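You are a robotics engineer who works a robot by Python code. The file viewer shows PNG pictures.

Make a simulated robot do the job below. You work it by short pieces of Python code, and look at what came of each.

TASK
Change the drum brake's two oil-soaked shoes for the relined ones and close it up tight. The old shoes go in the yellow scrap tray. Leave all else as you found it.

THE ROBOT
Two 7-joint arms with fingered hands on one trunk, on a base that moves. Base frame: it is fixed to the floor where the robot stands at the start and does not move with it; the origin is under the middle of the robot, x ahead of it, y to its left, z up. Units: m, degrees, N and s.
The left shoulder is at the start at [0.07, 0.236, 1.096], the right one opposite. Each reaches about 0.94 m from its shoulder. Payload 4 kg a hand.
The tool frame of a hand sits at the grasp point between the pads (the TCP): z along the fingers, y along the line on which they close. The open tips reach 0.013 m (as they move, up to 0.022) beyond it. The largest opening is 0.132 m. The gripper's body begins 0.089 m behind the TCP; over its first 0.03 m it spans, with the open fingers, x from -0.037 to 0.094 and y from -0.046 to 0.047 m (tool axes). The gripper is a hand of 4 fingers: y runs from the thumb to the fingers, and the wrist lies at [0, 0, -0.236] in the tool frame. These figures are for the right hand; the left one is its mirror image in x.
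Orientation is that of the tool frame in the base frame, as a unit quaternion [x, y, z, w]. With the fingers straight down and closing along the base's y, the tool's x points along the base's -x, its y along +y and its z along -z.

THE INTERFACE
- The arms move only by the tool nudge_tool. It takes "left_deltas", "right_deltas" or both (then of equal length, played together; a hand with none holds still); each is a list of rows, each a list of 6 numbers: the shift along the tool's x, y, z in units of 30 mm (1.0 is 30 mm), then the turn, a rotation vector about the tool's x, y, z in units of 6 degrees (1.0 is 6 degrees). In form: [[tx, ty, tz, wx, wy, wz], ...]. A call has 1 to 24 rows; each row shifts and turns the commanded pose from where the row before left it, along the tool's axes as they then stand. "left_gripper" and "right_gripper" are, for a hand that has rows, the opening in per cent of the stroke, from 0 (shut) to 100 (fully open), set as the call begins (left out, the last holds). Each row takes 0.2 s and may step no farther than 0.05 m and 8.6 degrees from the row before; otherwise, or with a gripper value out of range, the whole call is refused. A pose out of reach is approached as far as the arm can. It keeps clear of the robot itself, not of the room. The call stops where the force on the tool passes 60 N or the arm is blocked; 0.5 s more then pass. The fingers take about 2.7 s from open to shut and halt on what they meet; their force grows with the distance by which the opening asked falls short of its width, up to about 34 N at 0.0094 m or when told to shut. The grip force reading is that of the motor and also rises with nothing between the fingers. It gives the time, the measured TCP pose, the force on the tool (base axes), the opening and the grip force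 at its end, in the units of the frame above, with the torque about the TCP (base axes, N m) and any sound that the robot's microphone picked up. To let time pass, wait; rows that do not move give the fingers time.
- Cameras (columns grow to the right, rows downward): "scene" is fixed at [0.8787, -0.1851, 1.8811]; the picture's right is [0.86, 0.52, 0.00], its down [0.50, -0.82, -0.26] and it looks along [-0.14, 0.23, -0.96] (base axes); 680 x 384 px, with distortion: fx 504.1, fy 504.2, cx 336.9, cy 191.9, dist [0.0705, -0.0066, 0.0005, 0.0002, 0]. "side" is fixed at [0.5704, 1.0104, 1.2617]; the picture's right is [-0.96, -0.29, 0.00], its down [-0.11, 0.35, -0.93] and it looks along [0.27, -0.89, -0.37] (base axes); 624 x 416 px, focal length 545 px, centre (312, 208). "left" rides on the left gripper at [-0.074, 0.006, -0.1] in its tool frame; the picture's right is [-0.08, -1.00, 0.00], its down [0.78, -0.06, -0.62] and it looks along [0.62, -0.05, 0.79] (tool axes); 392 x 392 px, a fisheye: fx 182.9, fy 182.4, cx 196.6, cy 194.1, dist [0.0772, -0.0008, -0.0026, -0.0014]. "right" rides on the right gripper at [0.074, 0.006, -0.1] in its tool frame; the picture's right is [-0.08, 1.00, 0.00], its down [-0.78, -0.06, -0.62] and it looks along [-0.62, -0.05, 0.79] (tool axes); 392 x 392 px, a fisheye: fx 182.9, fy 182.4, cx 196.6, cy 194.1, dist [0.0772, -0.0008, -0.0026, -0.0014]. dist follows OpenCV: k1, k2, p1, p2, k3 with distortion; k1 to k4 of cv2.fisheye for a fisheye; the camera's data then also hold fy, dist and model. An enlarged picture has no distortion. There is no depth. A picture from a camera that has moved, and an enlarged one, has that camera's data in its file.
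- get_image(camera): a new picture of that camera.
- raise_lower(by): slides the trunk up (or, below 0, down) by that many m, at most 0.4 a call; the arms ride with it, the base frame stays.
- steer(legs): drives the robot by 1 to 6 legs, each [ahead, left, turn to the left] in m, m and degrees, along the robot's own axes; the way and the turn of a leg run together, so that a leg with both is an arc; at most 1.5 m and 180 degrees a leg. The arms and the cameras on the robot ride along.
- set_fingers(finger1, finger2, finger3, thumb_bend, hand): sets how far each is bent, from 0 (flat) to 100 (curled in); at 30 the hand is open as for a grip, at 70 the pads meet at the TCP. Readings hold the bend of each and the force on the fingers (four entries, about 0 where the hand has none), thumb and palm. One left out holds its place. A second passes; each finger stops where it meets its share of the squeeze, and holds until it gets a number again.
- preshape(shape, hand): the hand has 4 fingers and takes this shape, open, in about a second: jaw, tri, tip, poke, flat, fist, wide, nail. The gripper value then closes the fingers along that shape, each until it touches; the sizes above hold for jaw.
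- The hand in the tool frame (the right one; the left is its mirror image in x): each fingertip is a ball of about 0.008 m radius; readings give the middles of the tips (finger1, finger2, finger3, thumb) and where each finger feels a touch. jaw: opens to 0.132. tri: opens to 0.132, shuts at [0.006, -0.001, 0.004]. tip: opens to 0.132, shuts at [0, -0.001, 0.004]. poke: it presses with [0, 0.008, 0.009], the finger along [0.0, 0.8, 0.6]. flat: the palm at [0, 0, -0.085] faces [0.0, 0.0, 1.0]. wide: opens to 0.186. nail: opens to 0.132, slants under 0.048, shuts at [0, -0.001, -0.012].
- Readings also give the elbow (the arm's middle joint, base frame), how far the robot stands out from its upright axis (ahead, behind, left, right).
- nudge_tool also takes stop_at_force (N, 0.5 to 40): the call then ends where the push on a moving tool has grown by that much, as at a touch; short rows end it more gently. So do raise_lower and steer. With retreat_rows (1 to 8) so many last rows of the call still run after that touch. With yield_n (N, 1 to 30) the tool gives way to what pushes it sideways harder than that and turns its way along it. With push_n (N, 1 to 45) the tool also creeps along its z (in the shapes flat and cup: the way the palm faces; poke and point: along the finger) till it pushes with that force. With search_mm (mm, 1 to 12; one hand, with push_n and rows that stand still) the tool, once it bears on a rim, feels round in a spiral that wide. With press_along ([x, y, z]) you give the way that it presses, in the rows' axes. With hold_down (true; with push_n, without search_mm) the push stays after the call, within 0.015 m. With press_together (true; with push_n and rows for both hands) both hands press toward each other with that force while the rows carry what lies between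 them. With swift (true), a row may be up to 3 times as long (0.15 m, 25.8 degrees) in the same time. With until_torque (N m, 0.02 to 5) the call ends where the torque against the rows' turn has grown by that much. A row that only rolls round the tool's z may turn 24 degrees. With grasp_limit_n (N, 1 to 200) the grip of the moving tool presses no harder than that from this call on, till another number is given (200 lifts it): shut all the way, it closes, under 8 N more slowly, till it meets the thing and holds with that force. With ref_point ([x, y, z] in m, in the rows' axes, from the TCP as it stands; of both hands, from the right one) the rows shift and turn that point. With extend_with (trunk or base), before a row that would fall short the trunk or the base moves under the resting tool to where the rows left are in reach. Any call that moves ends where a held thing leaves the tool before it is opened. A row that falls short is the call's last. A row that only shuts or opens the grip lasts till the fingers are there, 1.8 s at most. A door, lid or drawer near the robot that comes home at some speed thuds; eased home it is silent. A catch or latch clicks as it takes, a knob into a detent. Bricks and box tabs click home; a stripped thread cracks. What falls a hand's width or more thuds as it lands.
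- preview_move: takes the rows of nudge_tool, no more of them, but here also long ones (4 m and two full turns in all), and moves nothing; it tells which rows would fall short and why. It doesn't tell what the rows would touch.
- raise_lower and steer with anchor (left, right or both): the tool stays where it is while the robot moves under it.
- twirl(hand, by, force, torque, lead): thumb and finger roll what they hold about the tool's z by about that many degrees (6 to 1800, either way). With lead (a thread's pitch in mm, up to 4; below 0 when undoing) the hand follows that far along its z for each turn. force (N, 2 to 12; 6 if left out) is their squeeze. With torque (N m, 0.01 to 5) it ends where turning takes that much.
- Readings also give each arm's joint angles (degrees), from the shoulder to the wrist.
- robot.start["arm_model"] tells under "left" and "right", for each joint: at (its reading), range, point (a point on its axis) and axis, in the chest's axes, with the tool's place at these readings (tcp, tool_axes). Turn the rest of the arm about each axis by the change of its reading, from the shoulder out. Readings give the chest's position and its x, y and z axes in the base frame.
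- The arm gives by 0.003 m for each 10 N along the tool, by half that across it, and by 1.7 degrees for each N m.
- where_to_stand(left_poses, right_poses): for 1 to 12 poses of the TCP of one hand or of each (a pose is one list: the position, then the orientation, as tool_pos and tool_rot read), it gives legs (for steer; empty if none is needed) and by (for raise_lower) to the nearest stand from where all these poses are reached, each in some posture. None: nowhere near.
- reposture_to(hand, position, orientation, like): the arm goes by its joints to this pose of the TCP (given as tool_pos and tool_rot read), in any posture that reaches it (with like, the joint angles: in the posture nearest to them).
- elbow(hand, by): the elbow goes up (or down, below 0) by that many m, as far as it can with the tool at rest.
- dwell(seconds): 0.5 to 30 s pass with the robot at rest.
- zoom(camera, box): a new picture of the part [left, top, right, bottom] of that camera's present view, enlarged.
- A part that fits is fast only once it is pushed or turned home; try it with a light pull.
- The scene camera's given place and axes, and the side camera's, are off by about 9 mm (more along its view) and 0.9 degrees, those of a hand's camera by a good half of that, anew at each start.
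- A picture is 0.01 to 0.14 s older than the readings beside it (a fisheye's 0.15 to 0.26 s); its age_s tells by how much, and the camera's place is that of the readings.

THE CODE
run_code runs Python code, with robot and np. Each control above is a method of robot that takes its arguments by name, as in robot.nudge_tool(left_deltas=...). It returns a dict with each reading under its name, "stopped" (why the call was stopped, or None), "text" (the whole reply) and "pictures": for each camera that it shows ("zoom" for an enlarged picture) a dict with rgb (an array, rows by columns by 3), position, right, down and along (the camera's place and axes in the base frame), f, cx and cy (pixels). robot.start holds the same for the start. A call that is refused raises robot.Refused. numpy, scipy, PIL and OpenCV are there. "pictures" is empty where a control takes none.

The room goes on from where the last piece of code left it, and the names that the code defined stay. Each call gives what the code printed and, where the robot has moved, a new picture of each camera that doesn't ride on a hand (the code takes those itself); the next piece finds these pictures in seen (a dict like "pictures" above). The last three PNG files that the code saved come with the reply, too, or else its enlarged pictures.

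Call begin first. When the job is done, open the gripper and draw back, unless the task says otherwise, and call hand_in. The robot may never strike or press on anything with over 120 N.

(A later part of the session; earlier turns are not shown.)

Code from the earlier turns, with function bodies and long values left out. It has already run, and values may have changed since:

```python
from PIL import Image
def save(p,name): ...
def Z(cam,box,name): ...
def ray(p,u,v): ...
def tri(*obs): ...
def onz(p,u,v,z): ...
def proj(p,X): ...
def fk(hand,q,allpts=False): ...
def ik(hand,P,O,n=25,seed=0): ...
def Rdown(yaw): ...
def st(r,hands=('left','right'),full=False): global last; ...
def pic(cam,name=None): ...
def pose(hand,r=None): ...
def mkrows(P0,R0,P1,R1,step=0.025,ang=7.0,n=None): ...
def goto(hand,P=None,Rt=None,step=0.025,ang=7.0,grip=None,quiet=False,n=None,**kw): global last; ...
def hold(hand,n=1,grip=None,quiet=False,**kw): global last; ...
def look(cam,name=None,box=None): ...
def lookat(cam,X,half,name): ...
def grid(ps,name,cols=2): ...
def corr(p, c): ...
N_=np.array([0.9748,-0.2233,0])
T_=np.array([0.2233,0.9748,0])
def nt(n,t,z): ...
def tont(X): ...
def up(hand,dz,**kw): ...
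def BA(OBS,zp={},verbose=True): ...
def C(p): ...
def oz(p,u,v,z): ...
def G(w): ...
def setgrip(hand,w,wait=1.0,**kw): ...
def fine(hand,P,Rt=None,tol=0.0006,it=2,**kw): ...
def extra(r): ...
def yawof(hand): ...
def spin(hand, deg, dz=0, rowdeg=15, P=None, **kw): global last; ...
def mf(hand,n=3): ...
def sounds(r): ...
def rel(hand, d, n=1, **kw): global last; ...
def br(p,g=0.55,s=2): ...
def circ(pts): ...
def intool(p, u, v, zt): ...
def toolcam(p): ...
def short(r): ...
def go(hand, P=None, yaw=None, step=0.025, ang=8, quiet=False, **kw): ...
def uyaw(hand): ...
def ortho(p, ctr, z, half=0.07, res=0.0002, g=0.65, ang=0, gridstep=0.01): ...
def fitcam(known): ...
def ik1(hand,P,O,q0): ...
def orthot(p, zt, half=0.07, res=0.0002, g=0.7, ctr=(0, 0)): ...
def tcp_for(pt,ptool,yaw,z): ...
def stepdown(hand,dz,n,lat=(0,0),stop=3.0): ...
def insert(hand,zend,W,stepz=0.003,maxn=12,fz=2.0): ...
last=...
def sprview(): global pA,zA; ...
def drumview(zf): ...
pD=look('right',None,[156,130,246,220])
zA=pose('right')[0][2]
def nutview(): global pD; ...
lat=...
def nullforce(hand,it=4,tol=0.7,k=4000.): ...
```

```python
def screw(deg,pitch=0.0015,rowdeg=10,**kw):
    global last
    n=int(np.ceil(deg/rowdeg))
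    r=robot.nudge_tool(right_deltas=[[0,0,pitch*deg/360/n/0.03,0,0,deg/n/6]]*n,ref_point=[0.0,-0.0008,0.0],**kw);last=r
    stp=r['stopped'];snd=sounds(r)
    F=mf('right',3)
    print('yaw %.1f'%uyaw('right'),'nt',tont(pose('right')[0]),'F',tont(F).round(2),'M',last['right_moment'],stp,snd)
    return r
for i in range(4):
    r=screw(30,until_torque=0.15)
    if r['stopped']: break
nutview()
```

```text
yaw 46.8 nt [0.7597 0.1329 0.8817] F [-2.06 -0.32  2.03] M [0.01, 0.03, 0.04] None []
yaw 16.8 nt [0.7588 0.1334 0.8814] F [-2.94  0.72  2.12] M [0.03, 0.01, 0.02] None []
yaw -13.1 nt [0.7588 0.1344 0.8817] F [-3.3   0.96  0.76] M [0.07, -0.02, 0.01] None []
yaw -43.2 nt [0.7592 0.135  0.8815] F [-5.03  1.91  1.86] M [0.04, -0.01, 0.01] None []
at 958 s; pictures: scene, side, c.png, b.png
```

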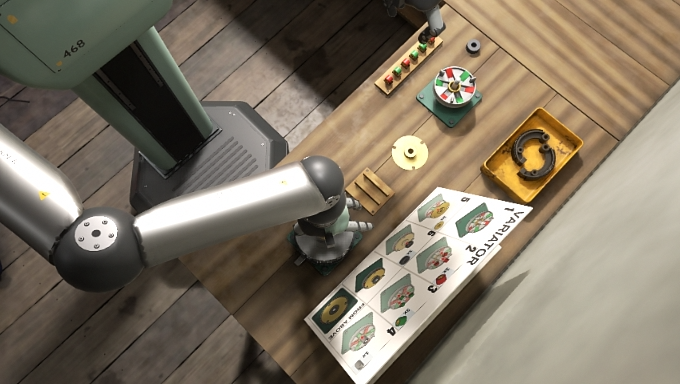

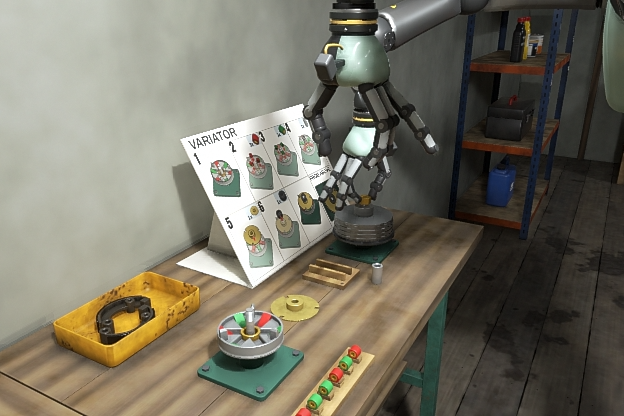

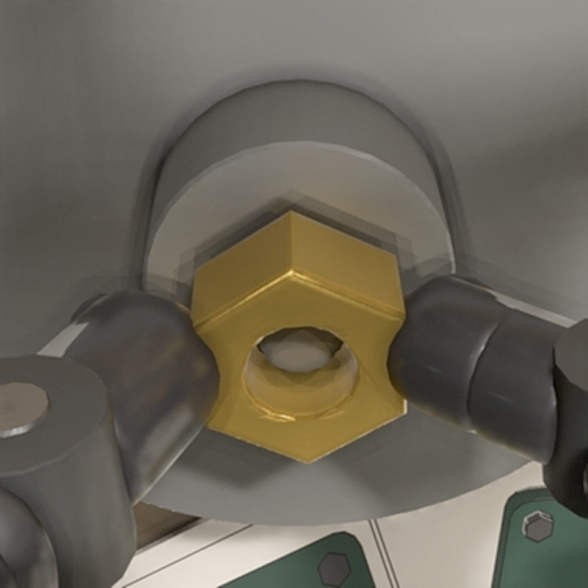

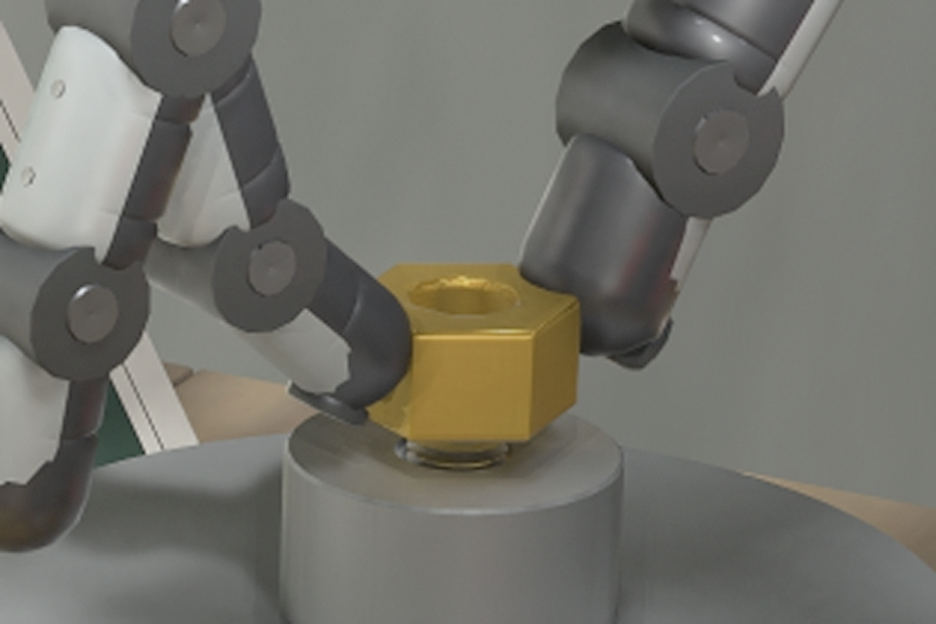

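```python
SC=np.array([0,0,0.])+nt(0.7592,0.1342,0)
def screw(deg,pitch=0.0015,rowdeg=10,**kw):
    global last
    n=int(np.ceil(deg/rowdeg))
    r=robot.nudge_tool(right_deltas=[[0,0,pitch*deg/360/n/0.03,0,0,deg/n/6]]*n,**kw);last=r
    stp=r['stopped'];snd=sounds(r)
    F=mf('right',3)
    print('yaw %.1f'%uyaw('right'),'nt',tont(pose('right')[0]),'F',tont(F).round(2),'M',last['right_moment'],stp,snd)
    return r
zn=0.881;ims=[]
for k in range(4):
    y_end=uyaw('right')
    setgrip('right',0.037)
    go('right',SC+[0,0,zn],y_end+240,quiet=True)
    fine('right',SC+[0,0,zn],y_end+240)
    setgrip('right',0.0,grasp_limit_n=12)
    nullforce('right',2,1.2)
    r=screw(240,rowdeg=12,until_torque=0.15)
    zn-=0.001
    ims.append(br(look('side',None,[345,180,385,215]),0.7,1))
    if r['stopped']: break
grid(ims,'a.png')
```

```text
gap 0.037 grip 0.1 ff [0.0, 0.0, 0.1, 0.0, 0.0, 0.1] tips [[0.0233, 0.1025, -0.0123], [0.0, 0.0266, 0.0049], [-0.0233, 0.0993, -0.0089], [-0.0001, -0.0279, 0.0042]] F [-0.6, 1.3, -0.4] M [0.0, 0.01, 0.02]
t 969.9 stopped: None
  right pos [0.7717, -0.0393, 0.8807] yaw -163.2 z [-0.004 -0.003 -1.   ] F [0.2, 0.1, 0.7] M [0.02, -0.02, -0.01] gap 0.037 grip 0.1
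   right joints allow a turn about the tool's z of [310.0, -60.0]
gap 0.0204 grip 11.9 ff [0.0, 11.8, 0.1, 0.1, 10.3, 0.1] tips [[0.0225, 0.0852, 0.0002], [-0.0001, 0.0169, 0.0054], [-0.023, 0.082, 0.0018], [0.0004, -0.0198, 0.0029]] F [0.2, -1.1, -0.1] M [-0.04, -0.01, 0.02]
nulled [0.76   0.1333 0.881 ] [1.04 0.03 0.29]
yaw -43.5 nt [0.7581 0.1345 0.8793] F [-3.19  1.96  0.93] M [0.06, -0.03, -0.01] None []
gap 0.0379 grip 0.2 ff [0.0, 0.0, 0.0, 0.0, 0.0, 0.0] tips [[0.0237, 0.1003, -0.0104], [-0.0002, 0.0258, 0.0057], [-0.0226, 0.1023, -0.0118], [-0.0003, -0.0286, 0.0028]] F [0.3, -0.4, 0.5] M [0.01, 0.02, 0.0]
t 990.4 stopped: None
  right pos [0.7719, -0.0393, 0.8804] yaw -163.8 z [ 0.002  0.    -1.   ] F [-0.4, 0.4, -0.4] M [0.01, -0.02, -0.01] gap 0.0379 grip 0.0
   right joints allow a turn about the tool's z of [310.0, -60.0]
gap 0.0211 grip 12.0 ff [0.1, 10.0, 0.1, 0.0, 10.3, 0.0] tips [[0.0226, 0.0794, 0.0028], [0.0, 0.0167, 0.0048], [-0.0235, 0.0867, -0.0004], [0.0005, -0.0191, 0.0035]] F [-0.4, -0.5, -0.2] M [-0.04, -0.01, -0.05]
nulled [0.7609 0.134  0.8801] [-0.54  0.09  0.18]
yaw -44.2 nt [0.76   0.1348 0.8786] F [-2.94 -1.75  3.17] M [-0.04, 0.02, 0.03] None []
gap 0.0383 grip 0.0 ff [0.0, 0.0, 0.0, 0.1, 0.0, 0.0] tips [[0.023, 0.1012, -0.0118], [-0.0007, 0.0268, 0.0048], [-0.0228, 0.1016, -0.012], [0.0007, -0.0278, 0.0032]] F [-0.2, -0.4, -0.1] M [0.02, 0.01, 0.0]
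t 1009.0 stopped: None
  right pos [0.7671, -0.0383, 0.8809] yaw -163.8 z [-0.005  0.007 -1.   ] F [0.1, 1.2, 0.3] M [0.02, 0.0, 0.0] gap 0.0383 grip 0.0
   right joints allow a turn about the tool's z of [310.0, -60.0]
gap 0.0213 grip 11.7 ff [0.0, 10.7, 0.1, 0.0, 10.1, 0.1] tips [[0.023, 0.082, 0.0015], [0.0005, 0.0181, 0.0049], [-0.0236, 0.0853, 0.0013], [-0.0004, -0.0181, 0.0026]] F [0.3, -0.7, -0.4] M [-0.01, -0.01, 0.0]
nulled [0.7566 0.1337 0.8806] [1.17 0.14 0.2 ]
yaw -44.0 nt [0.7591 0.1341 0.8793] F [4.74 0.61 0.72] M [0.06, -0.06, 0.05] None []
gap 0.0378 grip 0.1 ff [0.0, 0.0, 0.1, 0.0, 0.0, 0.0] tips [[0.0231, 0.1029, -0.0128], [-0.0001, 0.026, 0.0057], [-0.023, 0.1021, -0.0122], [-0.0003, -0.0278, 0.0038]] F [-0.9, 0.2, 0.2] M [0.0, -0.01, 0.0]
t 1028.8 stopped: None
  right pos [0.7706, -0.0392, 0.8773] yaw -164.3 z [ 0.002  0.002 -1.   ] F [0.7, 0.2, 1.1] M [0.01, -0.02, 0.02] gap 0.0378 grip 0.1
   right joints allow a turn about the tool's z of [310.0, -60.0]
gap 0.0203 grip 11.9 ff [0.0, 11.5, 0.0, 0.0, 9.0, 0.1] tips [[0.0233, 0.0817, 0.0024], [-0.0002, 0.0168, 0.0052], [-0.0227, 0.0816, 0.0034], [-0.0001, -0.0185, 0.0027]] F [0.9, -2.4, 0.5] M [-0.02, -0.03, 0.01]
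nulled [0.7585 0.1342 0.8777] [ 1.66 -0.76 -0.2 ]
yaw -44.3 nt [0.7585 0.1337 0.8761] F [-3.56 -0.2   2.37] M [-0.03, 0.02, 0.0] None []
at 1039 s; pictures: scene, side, a.png
```

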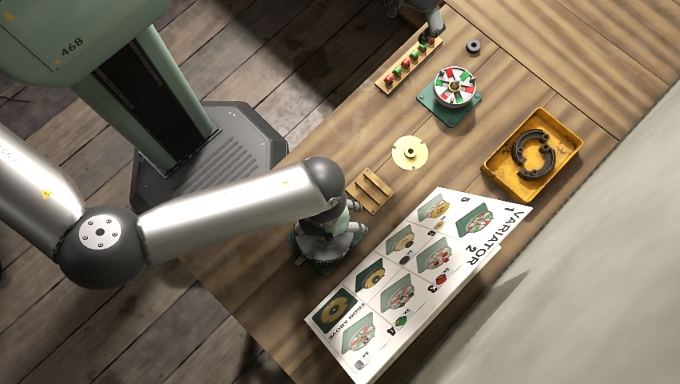

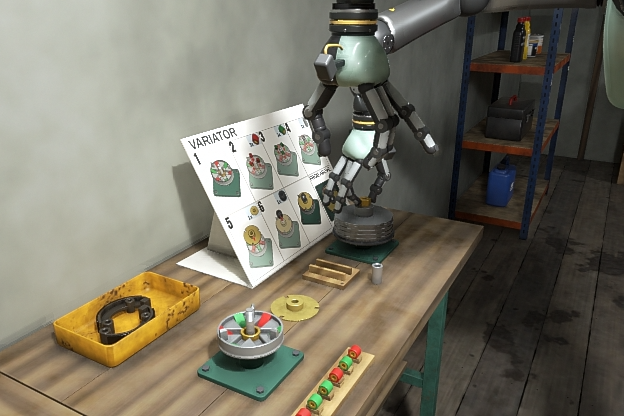

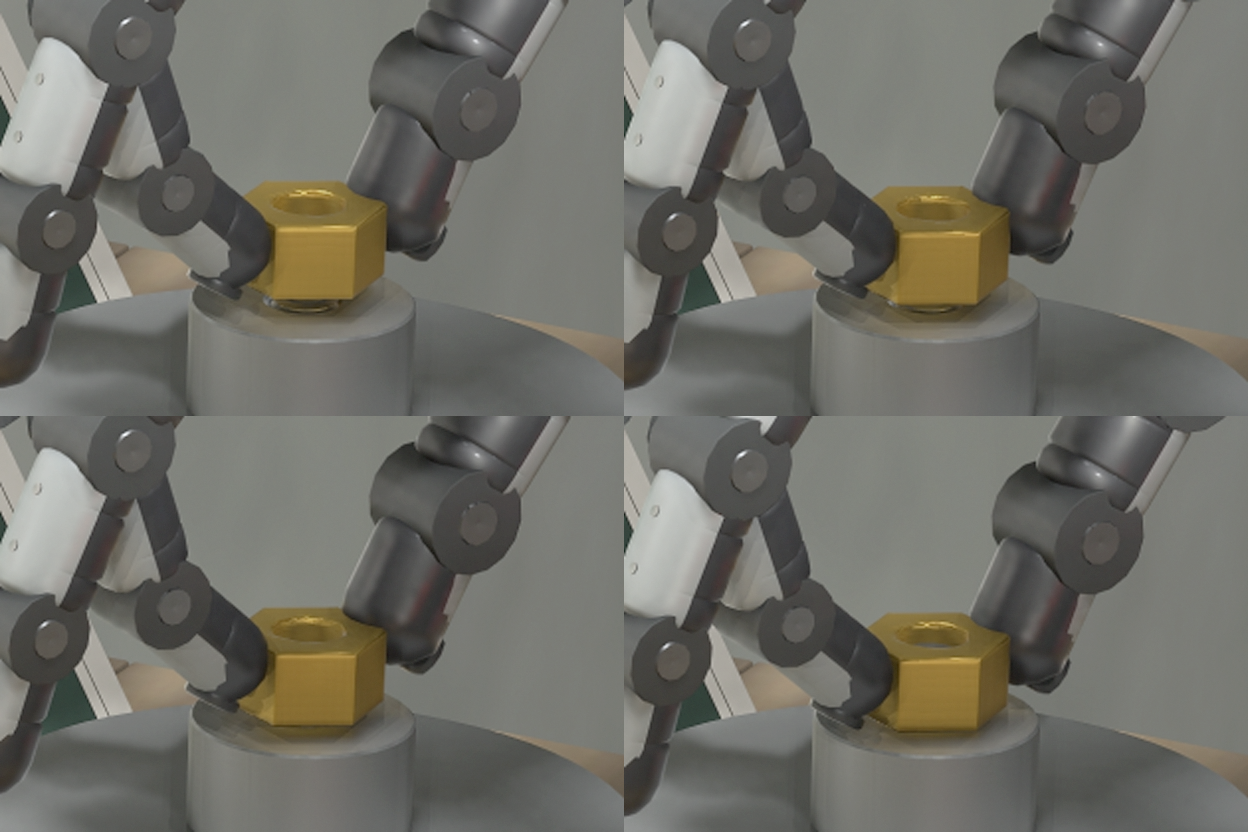

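```python
ims=[];zn=0.8765
for k in range(3):
    y_end=uyaw('right')
    setgrip('right',0.037)
    go('right',SC+[0,0,zn],y_end+240,quiet=True)
    fine('right',SC+[0,0,zn],y_end+240)
    setgrip('right',0.0,grasp_limit_n=16)
    nullforce('right',2,1.2)
    for j in range(4):
        r=screw(60,rowdeg=6,until_torque=0.14)
        if r['stopped'] or last['right_moment'][2]>0.12: break
    zn=max(0.8755,zn-0.001)
    ims.append(br(look('side',None,[345,180,385,215]),0.7,1))
    if r['stopped'] or last['right_moment'][2]>0.12: break
grid(ims,'a.png')
pD=look('right',None,[156,130,246,220]);Image.fromarray(br(pD,.7,1.5)).save('c.png')
```

```text
gap 0.0366 grip 0.1 ff [0.1, 0.1, 0.0, 0.0, 0.0, 0.0] tips [[0.023, 0.1009, -0.0114], [-0.0011, 0.0255, 0.005], [-0.0228, 0.1006, -0.0114], [-0.0002, -0.0298, 0.0047]] F [0.6, -0.3, -0.6] M [0.06, -0.03, -0.01]
t 1049.7 stopped: None
  right pos [0.771, -0.0376, 0.8771] yaw -164.5 z [ 0.003  0.005 -1.   ] F [0.5, 0.2, -0.5] M [-0.01, -0.02, -0.01] gap 0.0366 grip 0.0
   right joints allow a turn about the tool's z of [310.0, -60.0]
gap 0.0205 grip 15.7 ff [0.0, 13.9, 0.0, 0.0, 13.7, 0.0] tips [[0.0232, 0.087, 0.0], [0.0002, 0.0184, 0.0056], [-0.0229, 0.0788, 0.004], [0.0004, -0.0182, 0.003]] F [-2.0, -1.2, -0.3] M [0.0, -0.03, 0.01]
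nulled [0.7604 0.1345 0.8763] [-0.17  0.07 -0.04]
yaw 135.6 nt [0.7601 0.1332 0.8775] F [ 2.93 -0.54 -0.06] M [-0.01, 0.01, 0.05] None []
yaw 75.5 nt [0.7593 0.1324 0.8767] F [ 1.87 -2.99  0.22] M [-0.01, 0.02, 0.05] None []
yaw 15.5 nt [0.7588 0.1341 0.8765] F [-0.87 -4.12  0.18] M [0.02, 0.03, 0.01] None []
yaw -44.7 nt [0.7591 0.1341 0.877 ] F [-2.01 -2.18 -0.09] M [-0.01, -0.02, 0.01] None []
gap 0.0377 grip 0.1 ff [0.0, 0.0, 0.0, 0.0, 0.0, 0.1] tips [[0.0227, 0.1016, -0.0099], [-0.0004, 0.0263, 0.0056], [-0.0228, 0.1, -0.01], [-0.0004, -0.0285, 0.0029]] F [0.5, 0.2, -0.5] M [0.0, 0.0, 0.0]
t 1078.2 stopped: None
  right pos [0.769, -0.0392, 0.8741] yaw -164.3 z [ 0.006 -0.001 -1.   ] F [-0.7, 0.0, -0.5] M [0.02, -0.03, 0.0] gap 0.0376 grip 0.1
   right joints allow a turn about the tool's z of [310.0, -60.0]
gap 0.0211 grip 16.2 ff [0.0, 13.1, 0.0, 0.0, 12.6, 0.0] tips [[0.0233, 0.0817, 0.002], [0.0002, 0.0172, 0.005], [-0.0229, 0.0809, 0.0036], [0.0004, -0.0199, 0.002]] F [-1.2, -1.3, -2.7] M [-0.01, -0.01, 0.01]
nulled [0.7587 0.1333 0.8742] [-1.75 -1.57 -2.87]
yaw 136.0 nt [0.7583 0.1332 0.8741] F [ 1.33  1.1  -3.66] M [-0.06, 0.01, 0.03] None []
yaw 75.5 nt [0.7588 0.1334 0.8743] F [ 0.25  1.04 -3.29] M [-0.01, 0.06, 0.03] None []
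yaw 26.8 nt [0.7588 0.1331 0.8744] F [ 0.69  1.35 -0.19] M [0.03, 0.02, 0.08] stopped in row 9 (right hand): the torque grew by the amount asked; the commanded pose is now the measured one []
at 1093 s; pictures: scene, side, a.png, c.png
```

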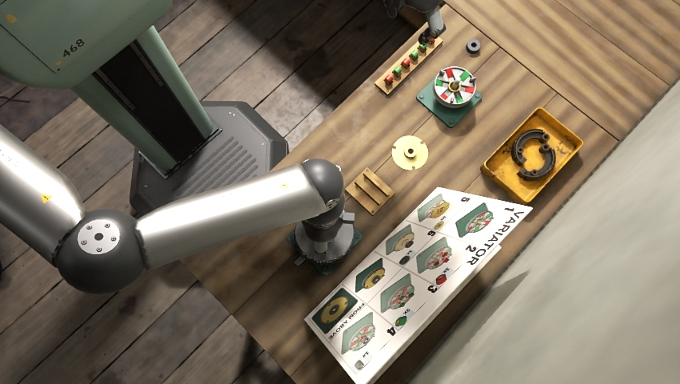

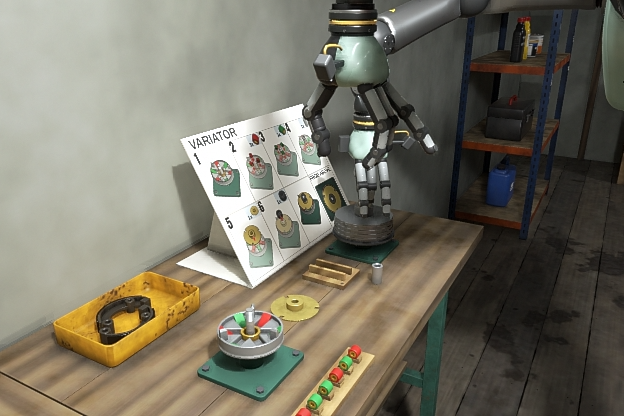

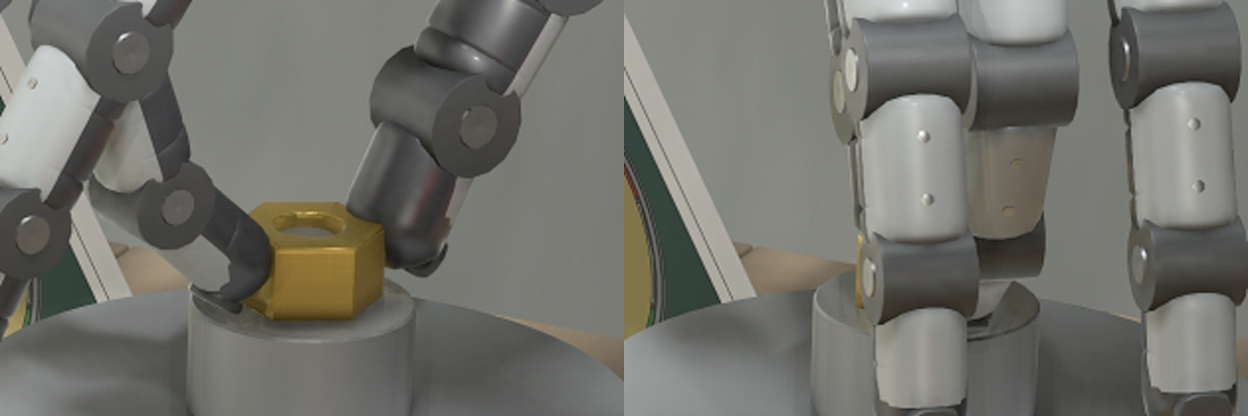

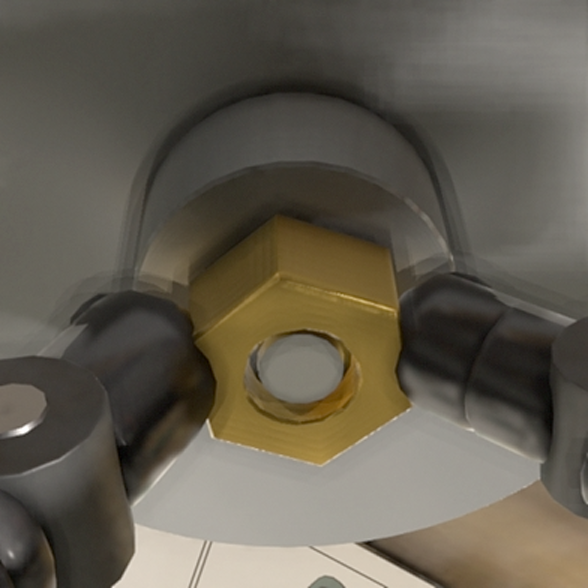

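```python
print(pose('right'), uyaw('right'))
print(mf('right'))
nutview()
```

```text
(array([ 0.7693, -0.0397,  0.8744]), Rotation.from_matrix(array([[-0.8924, -0.4512, -0.0014],
                            [-0.4512,  0.8924,  0.0058],
                            [-0.0014,  0.0058, -1.    ]]))) 26.822376249912146
[1.42 1.22 0.12]
at 1094 s; pictures: scene, side, c.png, b.png
```

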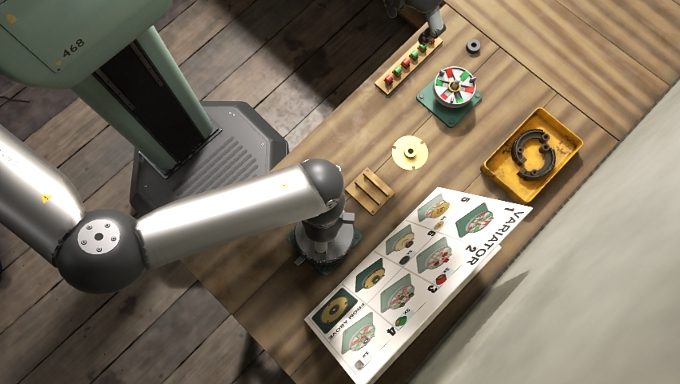

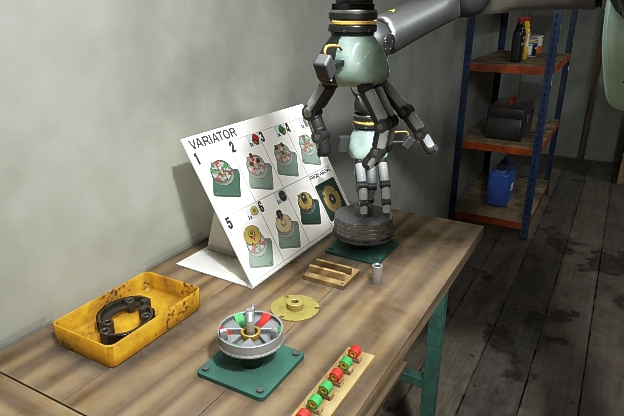

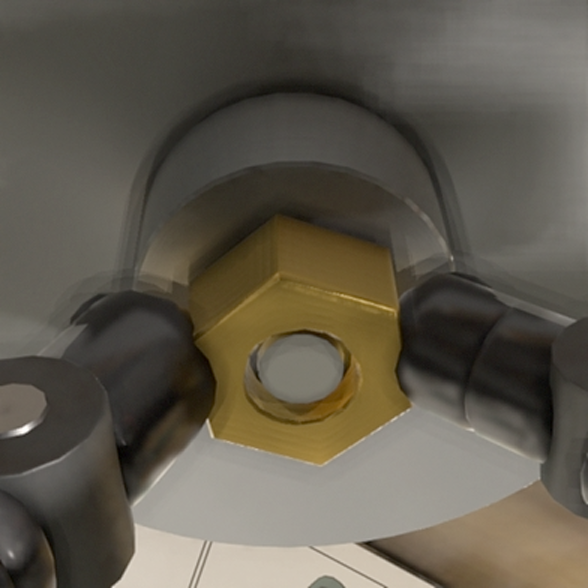

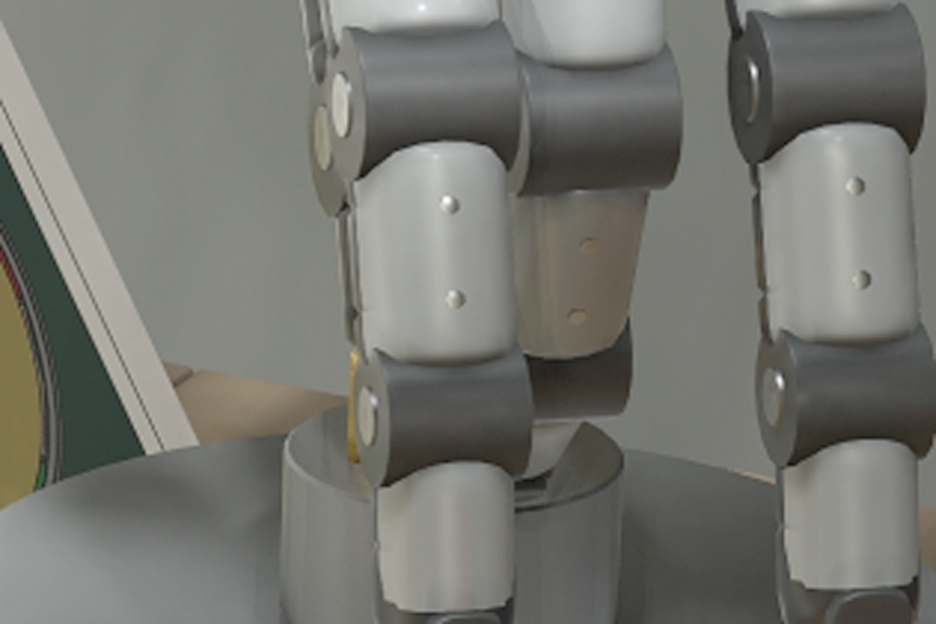

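```python
print(last['right_finger_gap'], last['right_moment'])
setgrip('right',0.034)
nutview()
Image.fromarray(br(pD,.7,1.5)).save('a.png')
P=pose('right')[0].copy(); P[2]=0.8755
go('right',P,99,ang=8)
hold('right',3,quiet=True)
nutview()
```

```text
0.0202 [0.01, 0.01, 0.12]
gap 0.0348 grip 0.1 ff [0.1, 0.1, 0.0, 0.0, 0.0, 0.1] tips [[0.0234, 0.0999, -0.0098], [-0.0001, 0.0257, 0.0059], [-0.0224, 0.0984, -0.0089], [-0.0002, -0.0269, 0.0036]] F [-1.1, 0.1, -0.1] M [0.0, -0.01, -0.02]
right at [ 0.7692 -0.0412  0.8774] nt [0.759  0.1316 0.8774] yaw 99.2 F [-0.4, -0.6, 1.0] stopped None
at 1099 s; pictures: scene, side, a.png, c.png, b.png
```

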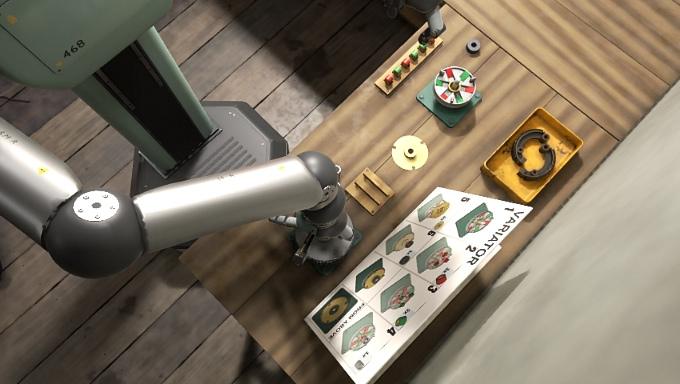

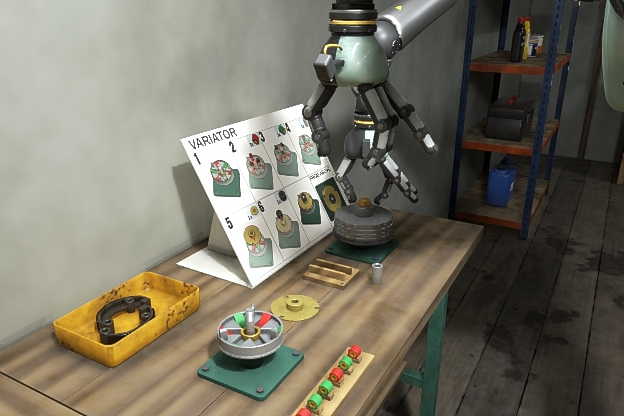

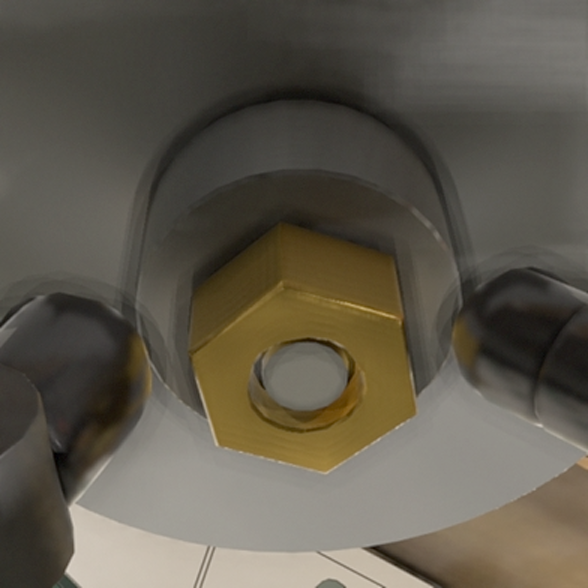

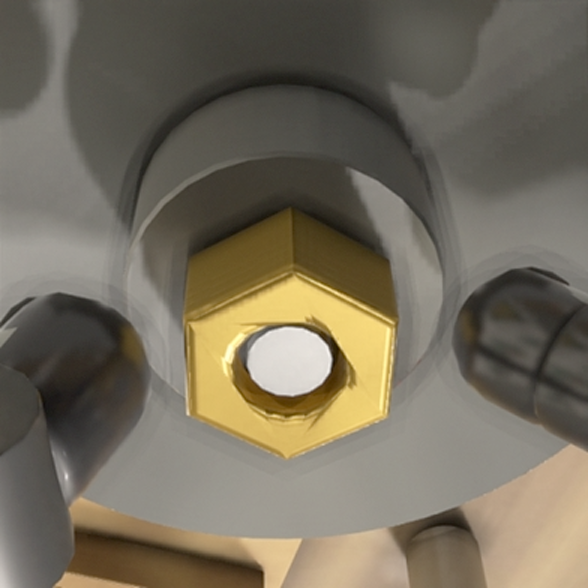

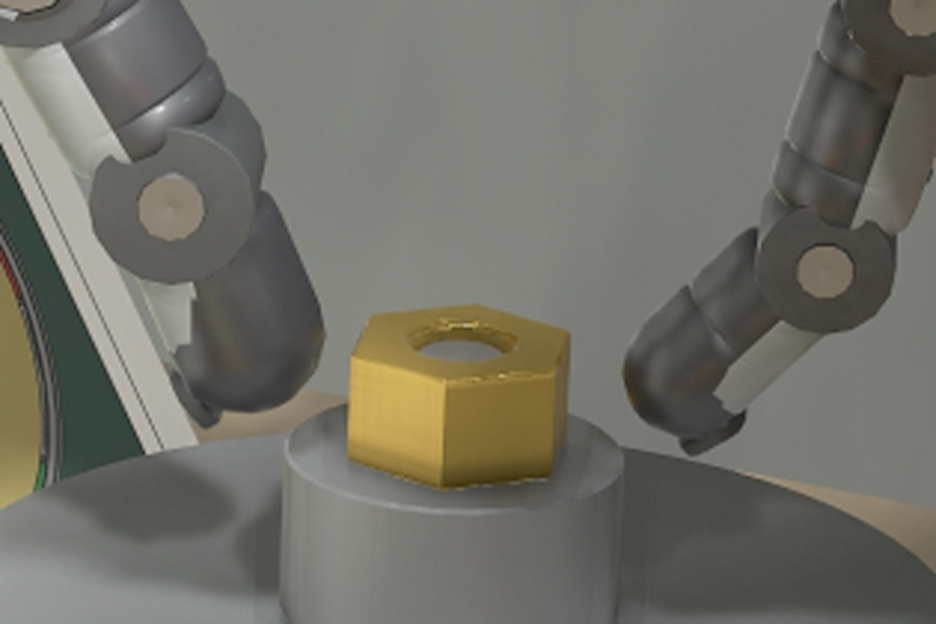

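```python
p0view=pD
go('right',nt(0.7592,0.1338,0.8750),99)
print(tont(pose('right')[0]), mf('right'))
setgrip('right',0.0,grasp_limit_n=30)
nullforce('right')
print(last['right_moment'], last['right_finger_gap'], last['right_grip_force'])
nutview()
```

```text
right at [ 0.7689 -0.0386  0.8724] nt [0.7581 0.1341 0.8724] yaw 98.9 F [0.0, 0.1, -0.4] stopped None
[0.7581 0.1341 0.8724] [0.06 0.07 0.46]
gap 0.0205 grip 30.4 ff [0.0, 27.2, 0.0, 0.0, 27.1, 0.0] tips [[0.023, 0.0803, 0.0029], [-0.0002, 0.0207, 0.0065], [-0.023, 0.0775, 0.0024], [0.0, -0.0189, 0.0027]] F [0.2, -0.2, -0.7] M [-0.07, 0.34, -0.11]
nulled [0.7581 0.1341 0.8724] [0.1  0.1  0.27]
[-0.1, 0.36, -0.09] 0.0205 30.3
at 1104 s; pictures: scene, side, c.png, b.png
```

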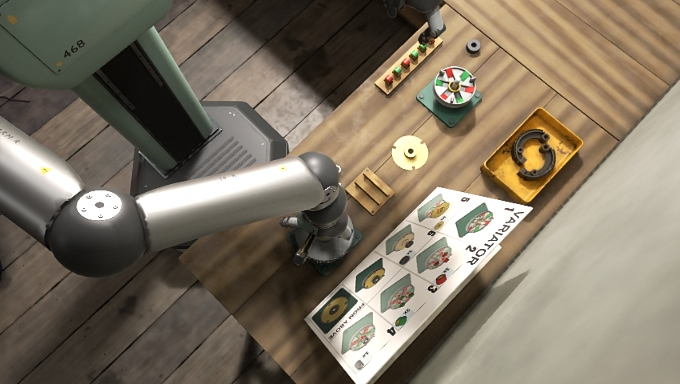

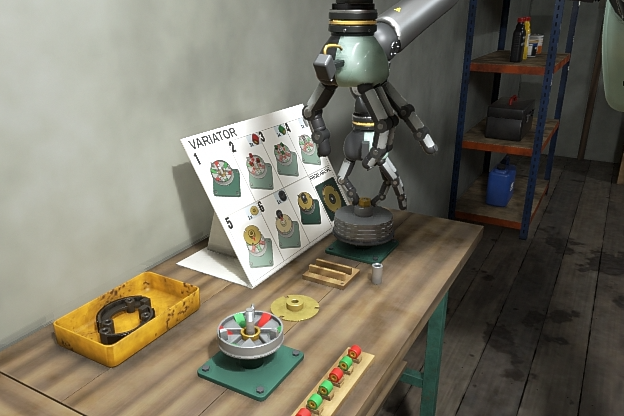

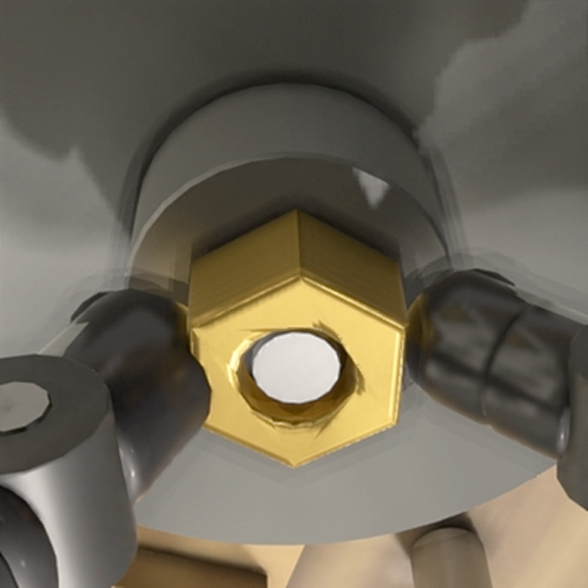

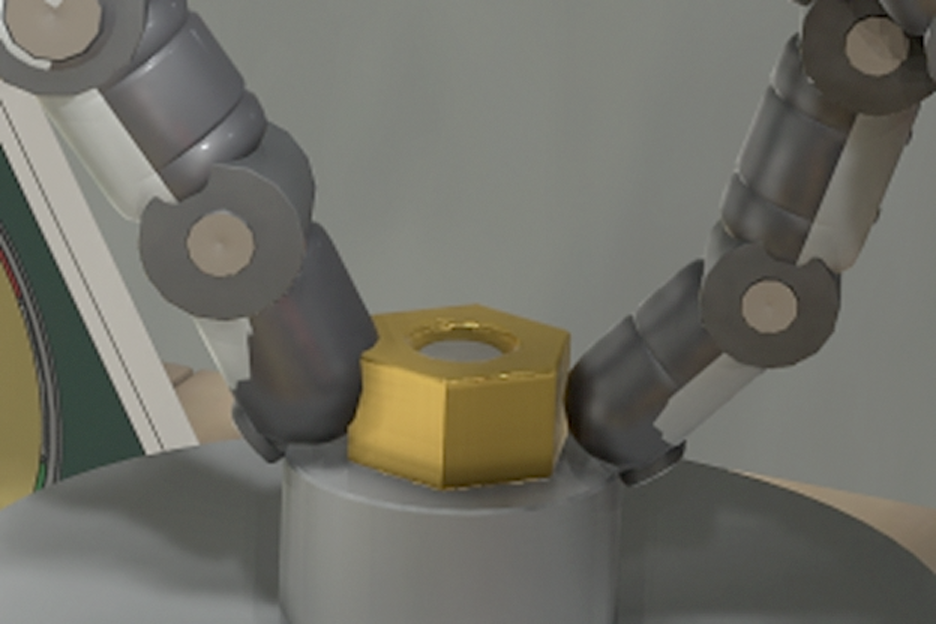

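```python
setgrip('right',0.03)
rel('right',[0,0,0.002],1); hold('right',2,quiet=True)
print(tont(pose('right')[0]))
setgrip('right',0.0,grasp_limit_n=30)
nullforce('right')
print(last['right_moment'], last['right_finger_gap'], last['right_grip_force'])
nutview()
```

```text
gap 0.0315 grip 0.1 ff [0.0, 0.2, 0.0, 0.1, 0.0, 0.1] tips [[0.0234, 0.1023, -0.0117], [0.0001, 0.0225, 0.0049], [-0.0223, 0.1012, -0.0098], [0.0001, -0.0251, 0.0027]] F [-0.1, 0.2, 0.3] M [-0.02, 0.01, 0.01]
[0.7588 0.1342 0.8758]
gap 0.0207 grip 29.9 ff [0.0, 26.5, 0.0, 0.1, 26.6, 0.0] tips [[0.0234, 0.0855, 0.0011], [0.0001, 0.0171, 0.0039], [-0.0229, 0.0857, -0.0005], [-0.0001, -0.0176, 0.0027]] F [0.4, 0.7, -0.2] M [0.0, 0.05, -0.04]
nulled [0.7587 0.1347 0.8749] [0.14 0.36 0.37]
[0.02, 0.07, -0.04] 0.0207 29.9
at 1111 s; pictures: scene, side, c.png, b.png
```

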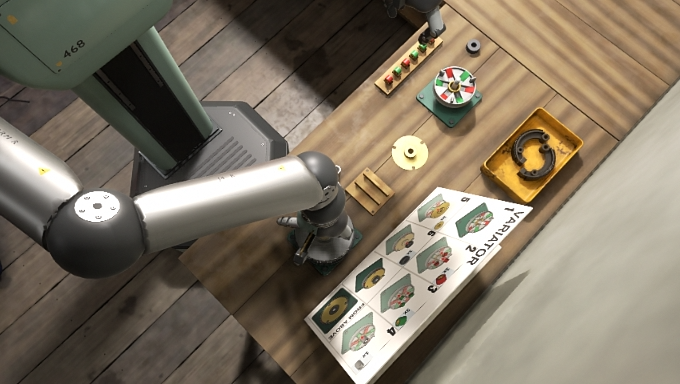

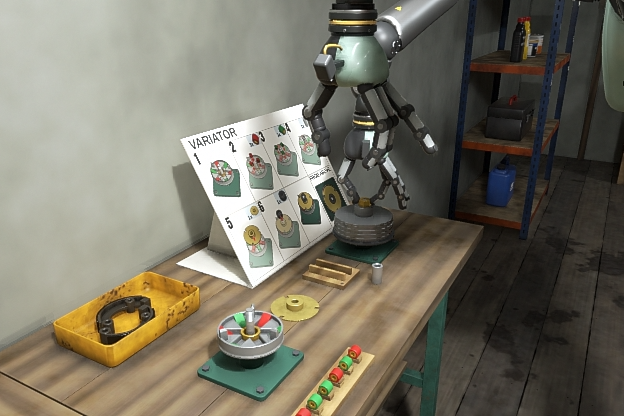

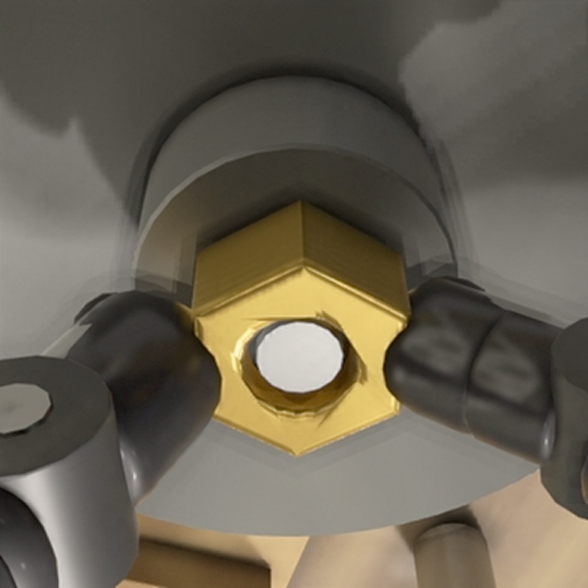

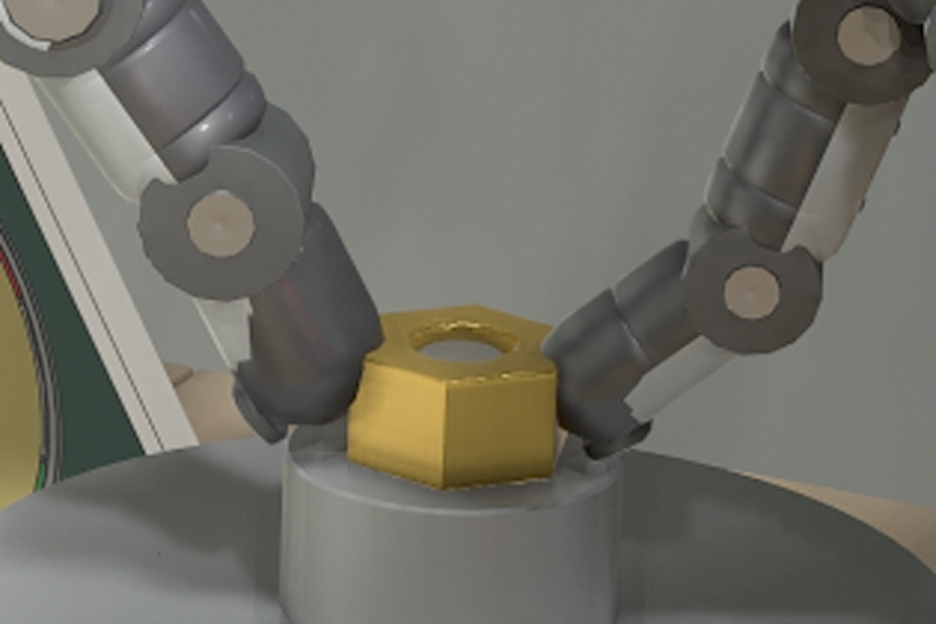

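```python
r=screw(20,rowdeg=2,until_torque=0.3)
print(last['right_finger_gap'], last['right_grip_force'])
nutview()
```

```text
yaw 81.2 nt [0.7588 0.1346 0.8748] F [1.42 1.5  0.27] M [-0.01, 0.01, 0.26] stopped in row 10 (right hand): the torque grew by the amount asked; the commanded pose is now the measured one []
0.0202 29.8
at 1115 s; pictures: scene, side, c.png, b.png
```

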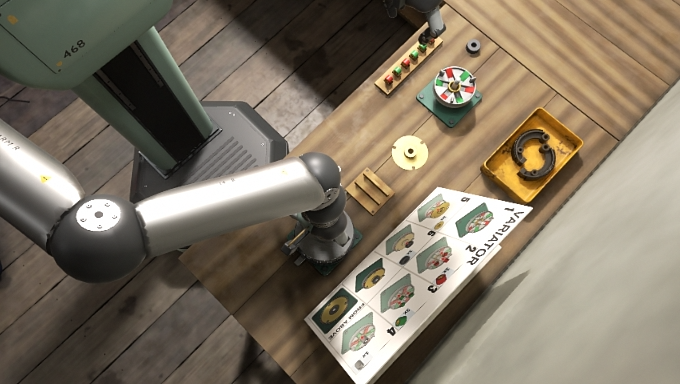

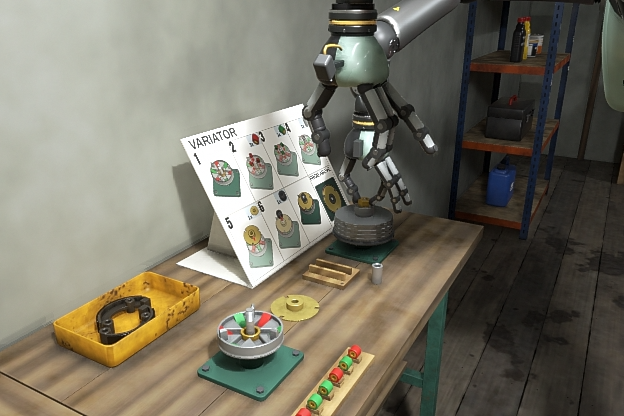

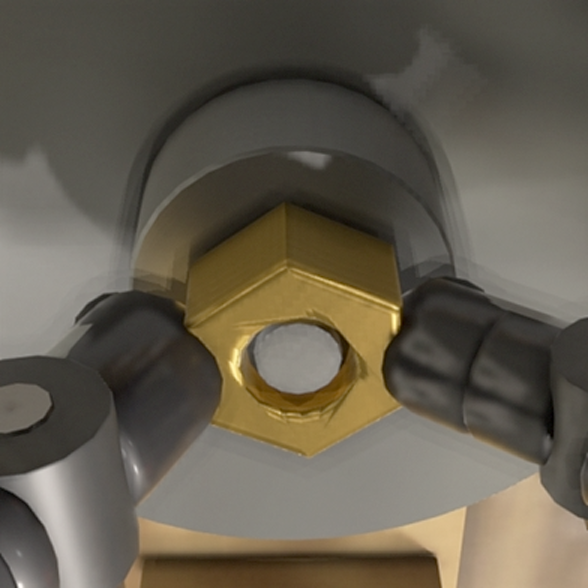

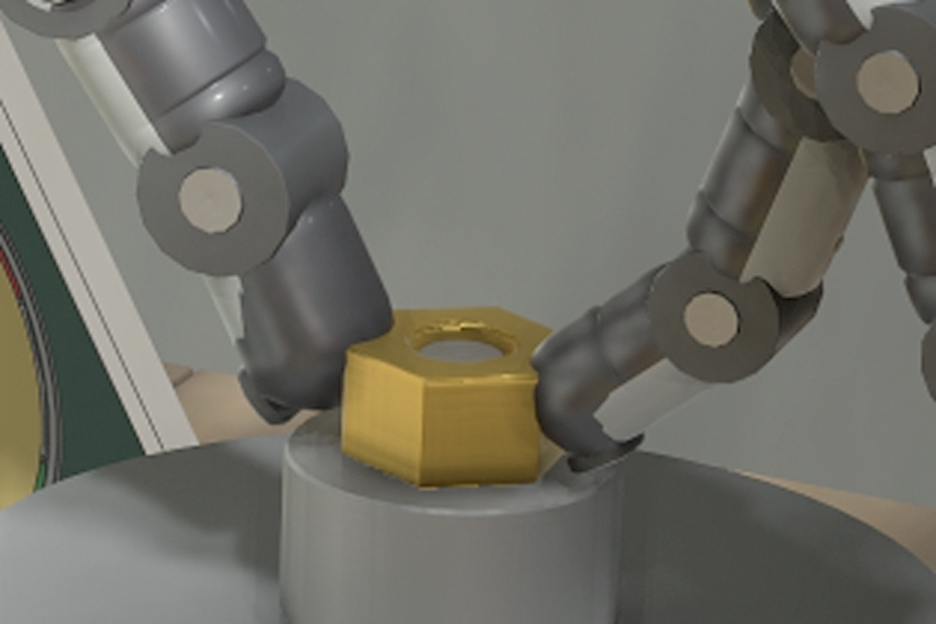

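```python
for i in range(3):
    r=screw(2,rowdeg=1)
    if last['right_moment'][2]>0.38 or sounds(r): break
print(last['right_finger_gap'], last['right_grip_force'])
nutview()
```

```text
yaw 79.4 nt [0.7588 0.1346 0.8748] F [1.66 1.51 0.34] M [0.01, 0.06, 0.33] None []
yaw 77.7 nt [0.759  0.1346 0.8748] F [ 1.53  1.61 -0.13] M [0.0, 0.04, 0.33] None []
yaw 75.3 nt [0.7589 0.1345 0.8748] F [3.12 0.96 0.16] M [-0.05, 0.05, 0.33] None []
0.0207 30.8
at 1119 s; pictures: scene, side, c.png, b.png
```

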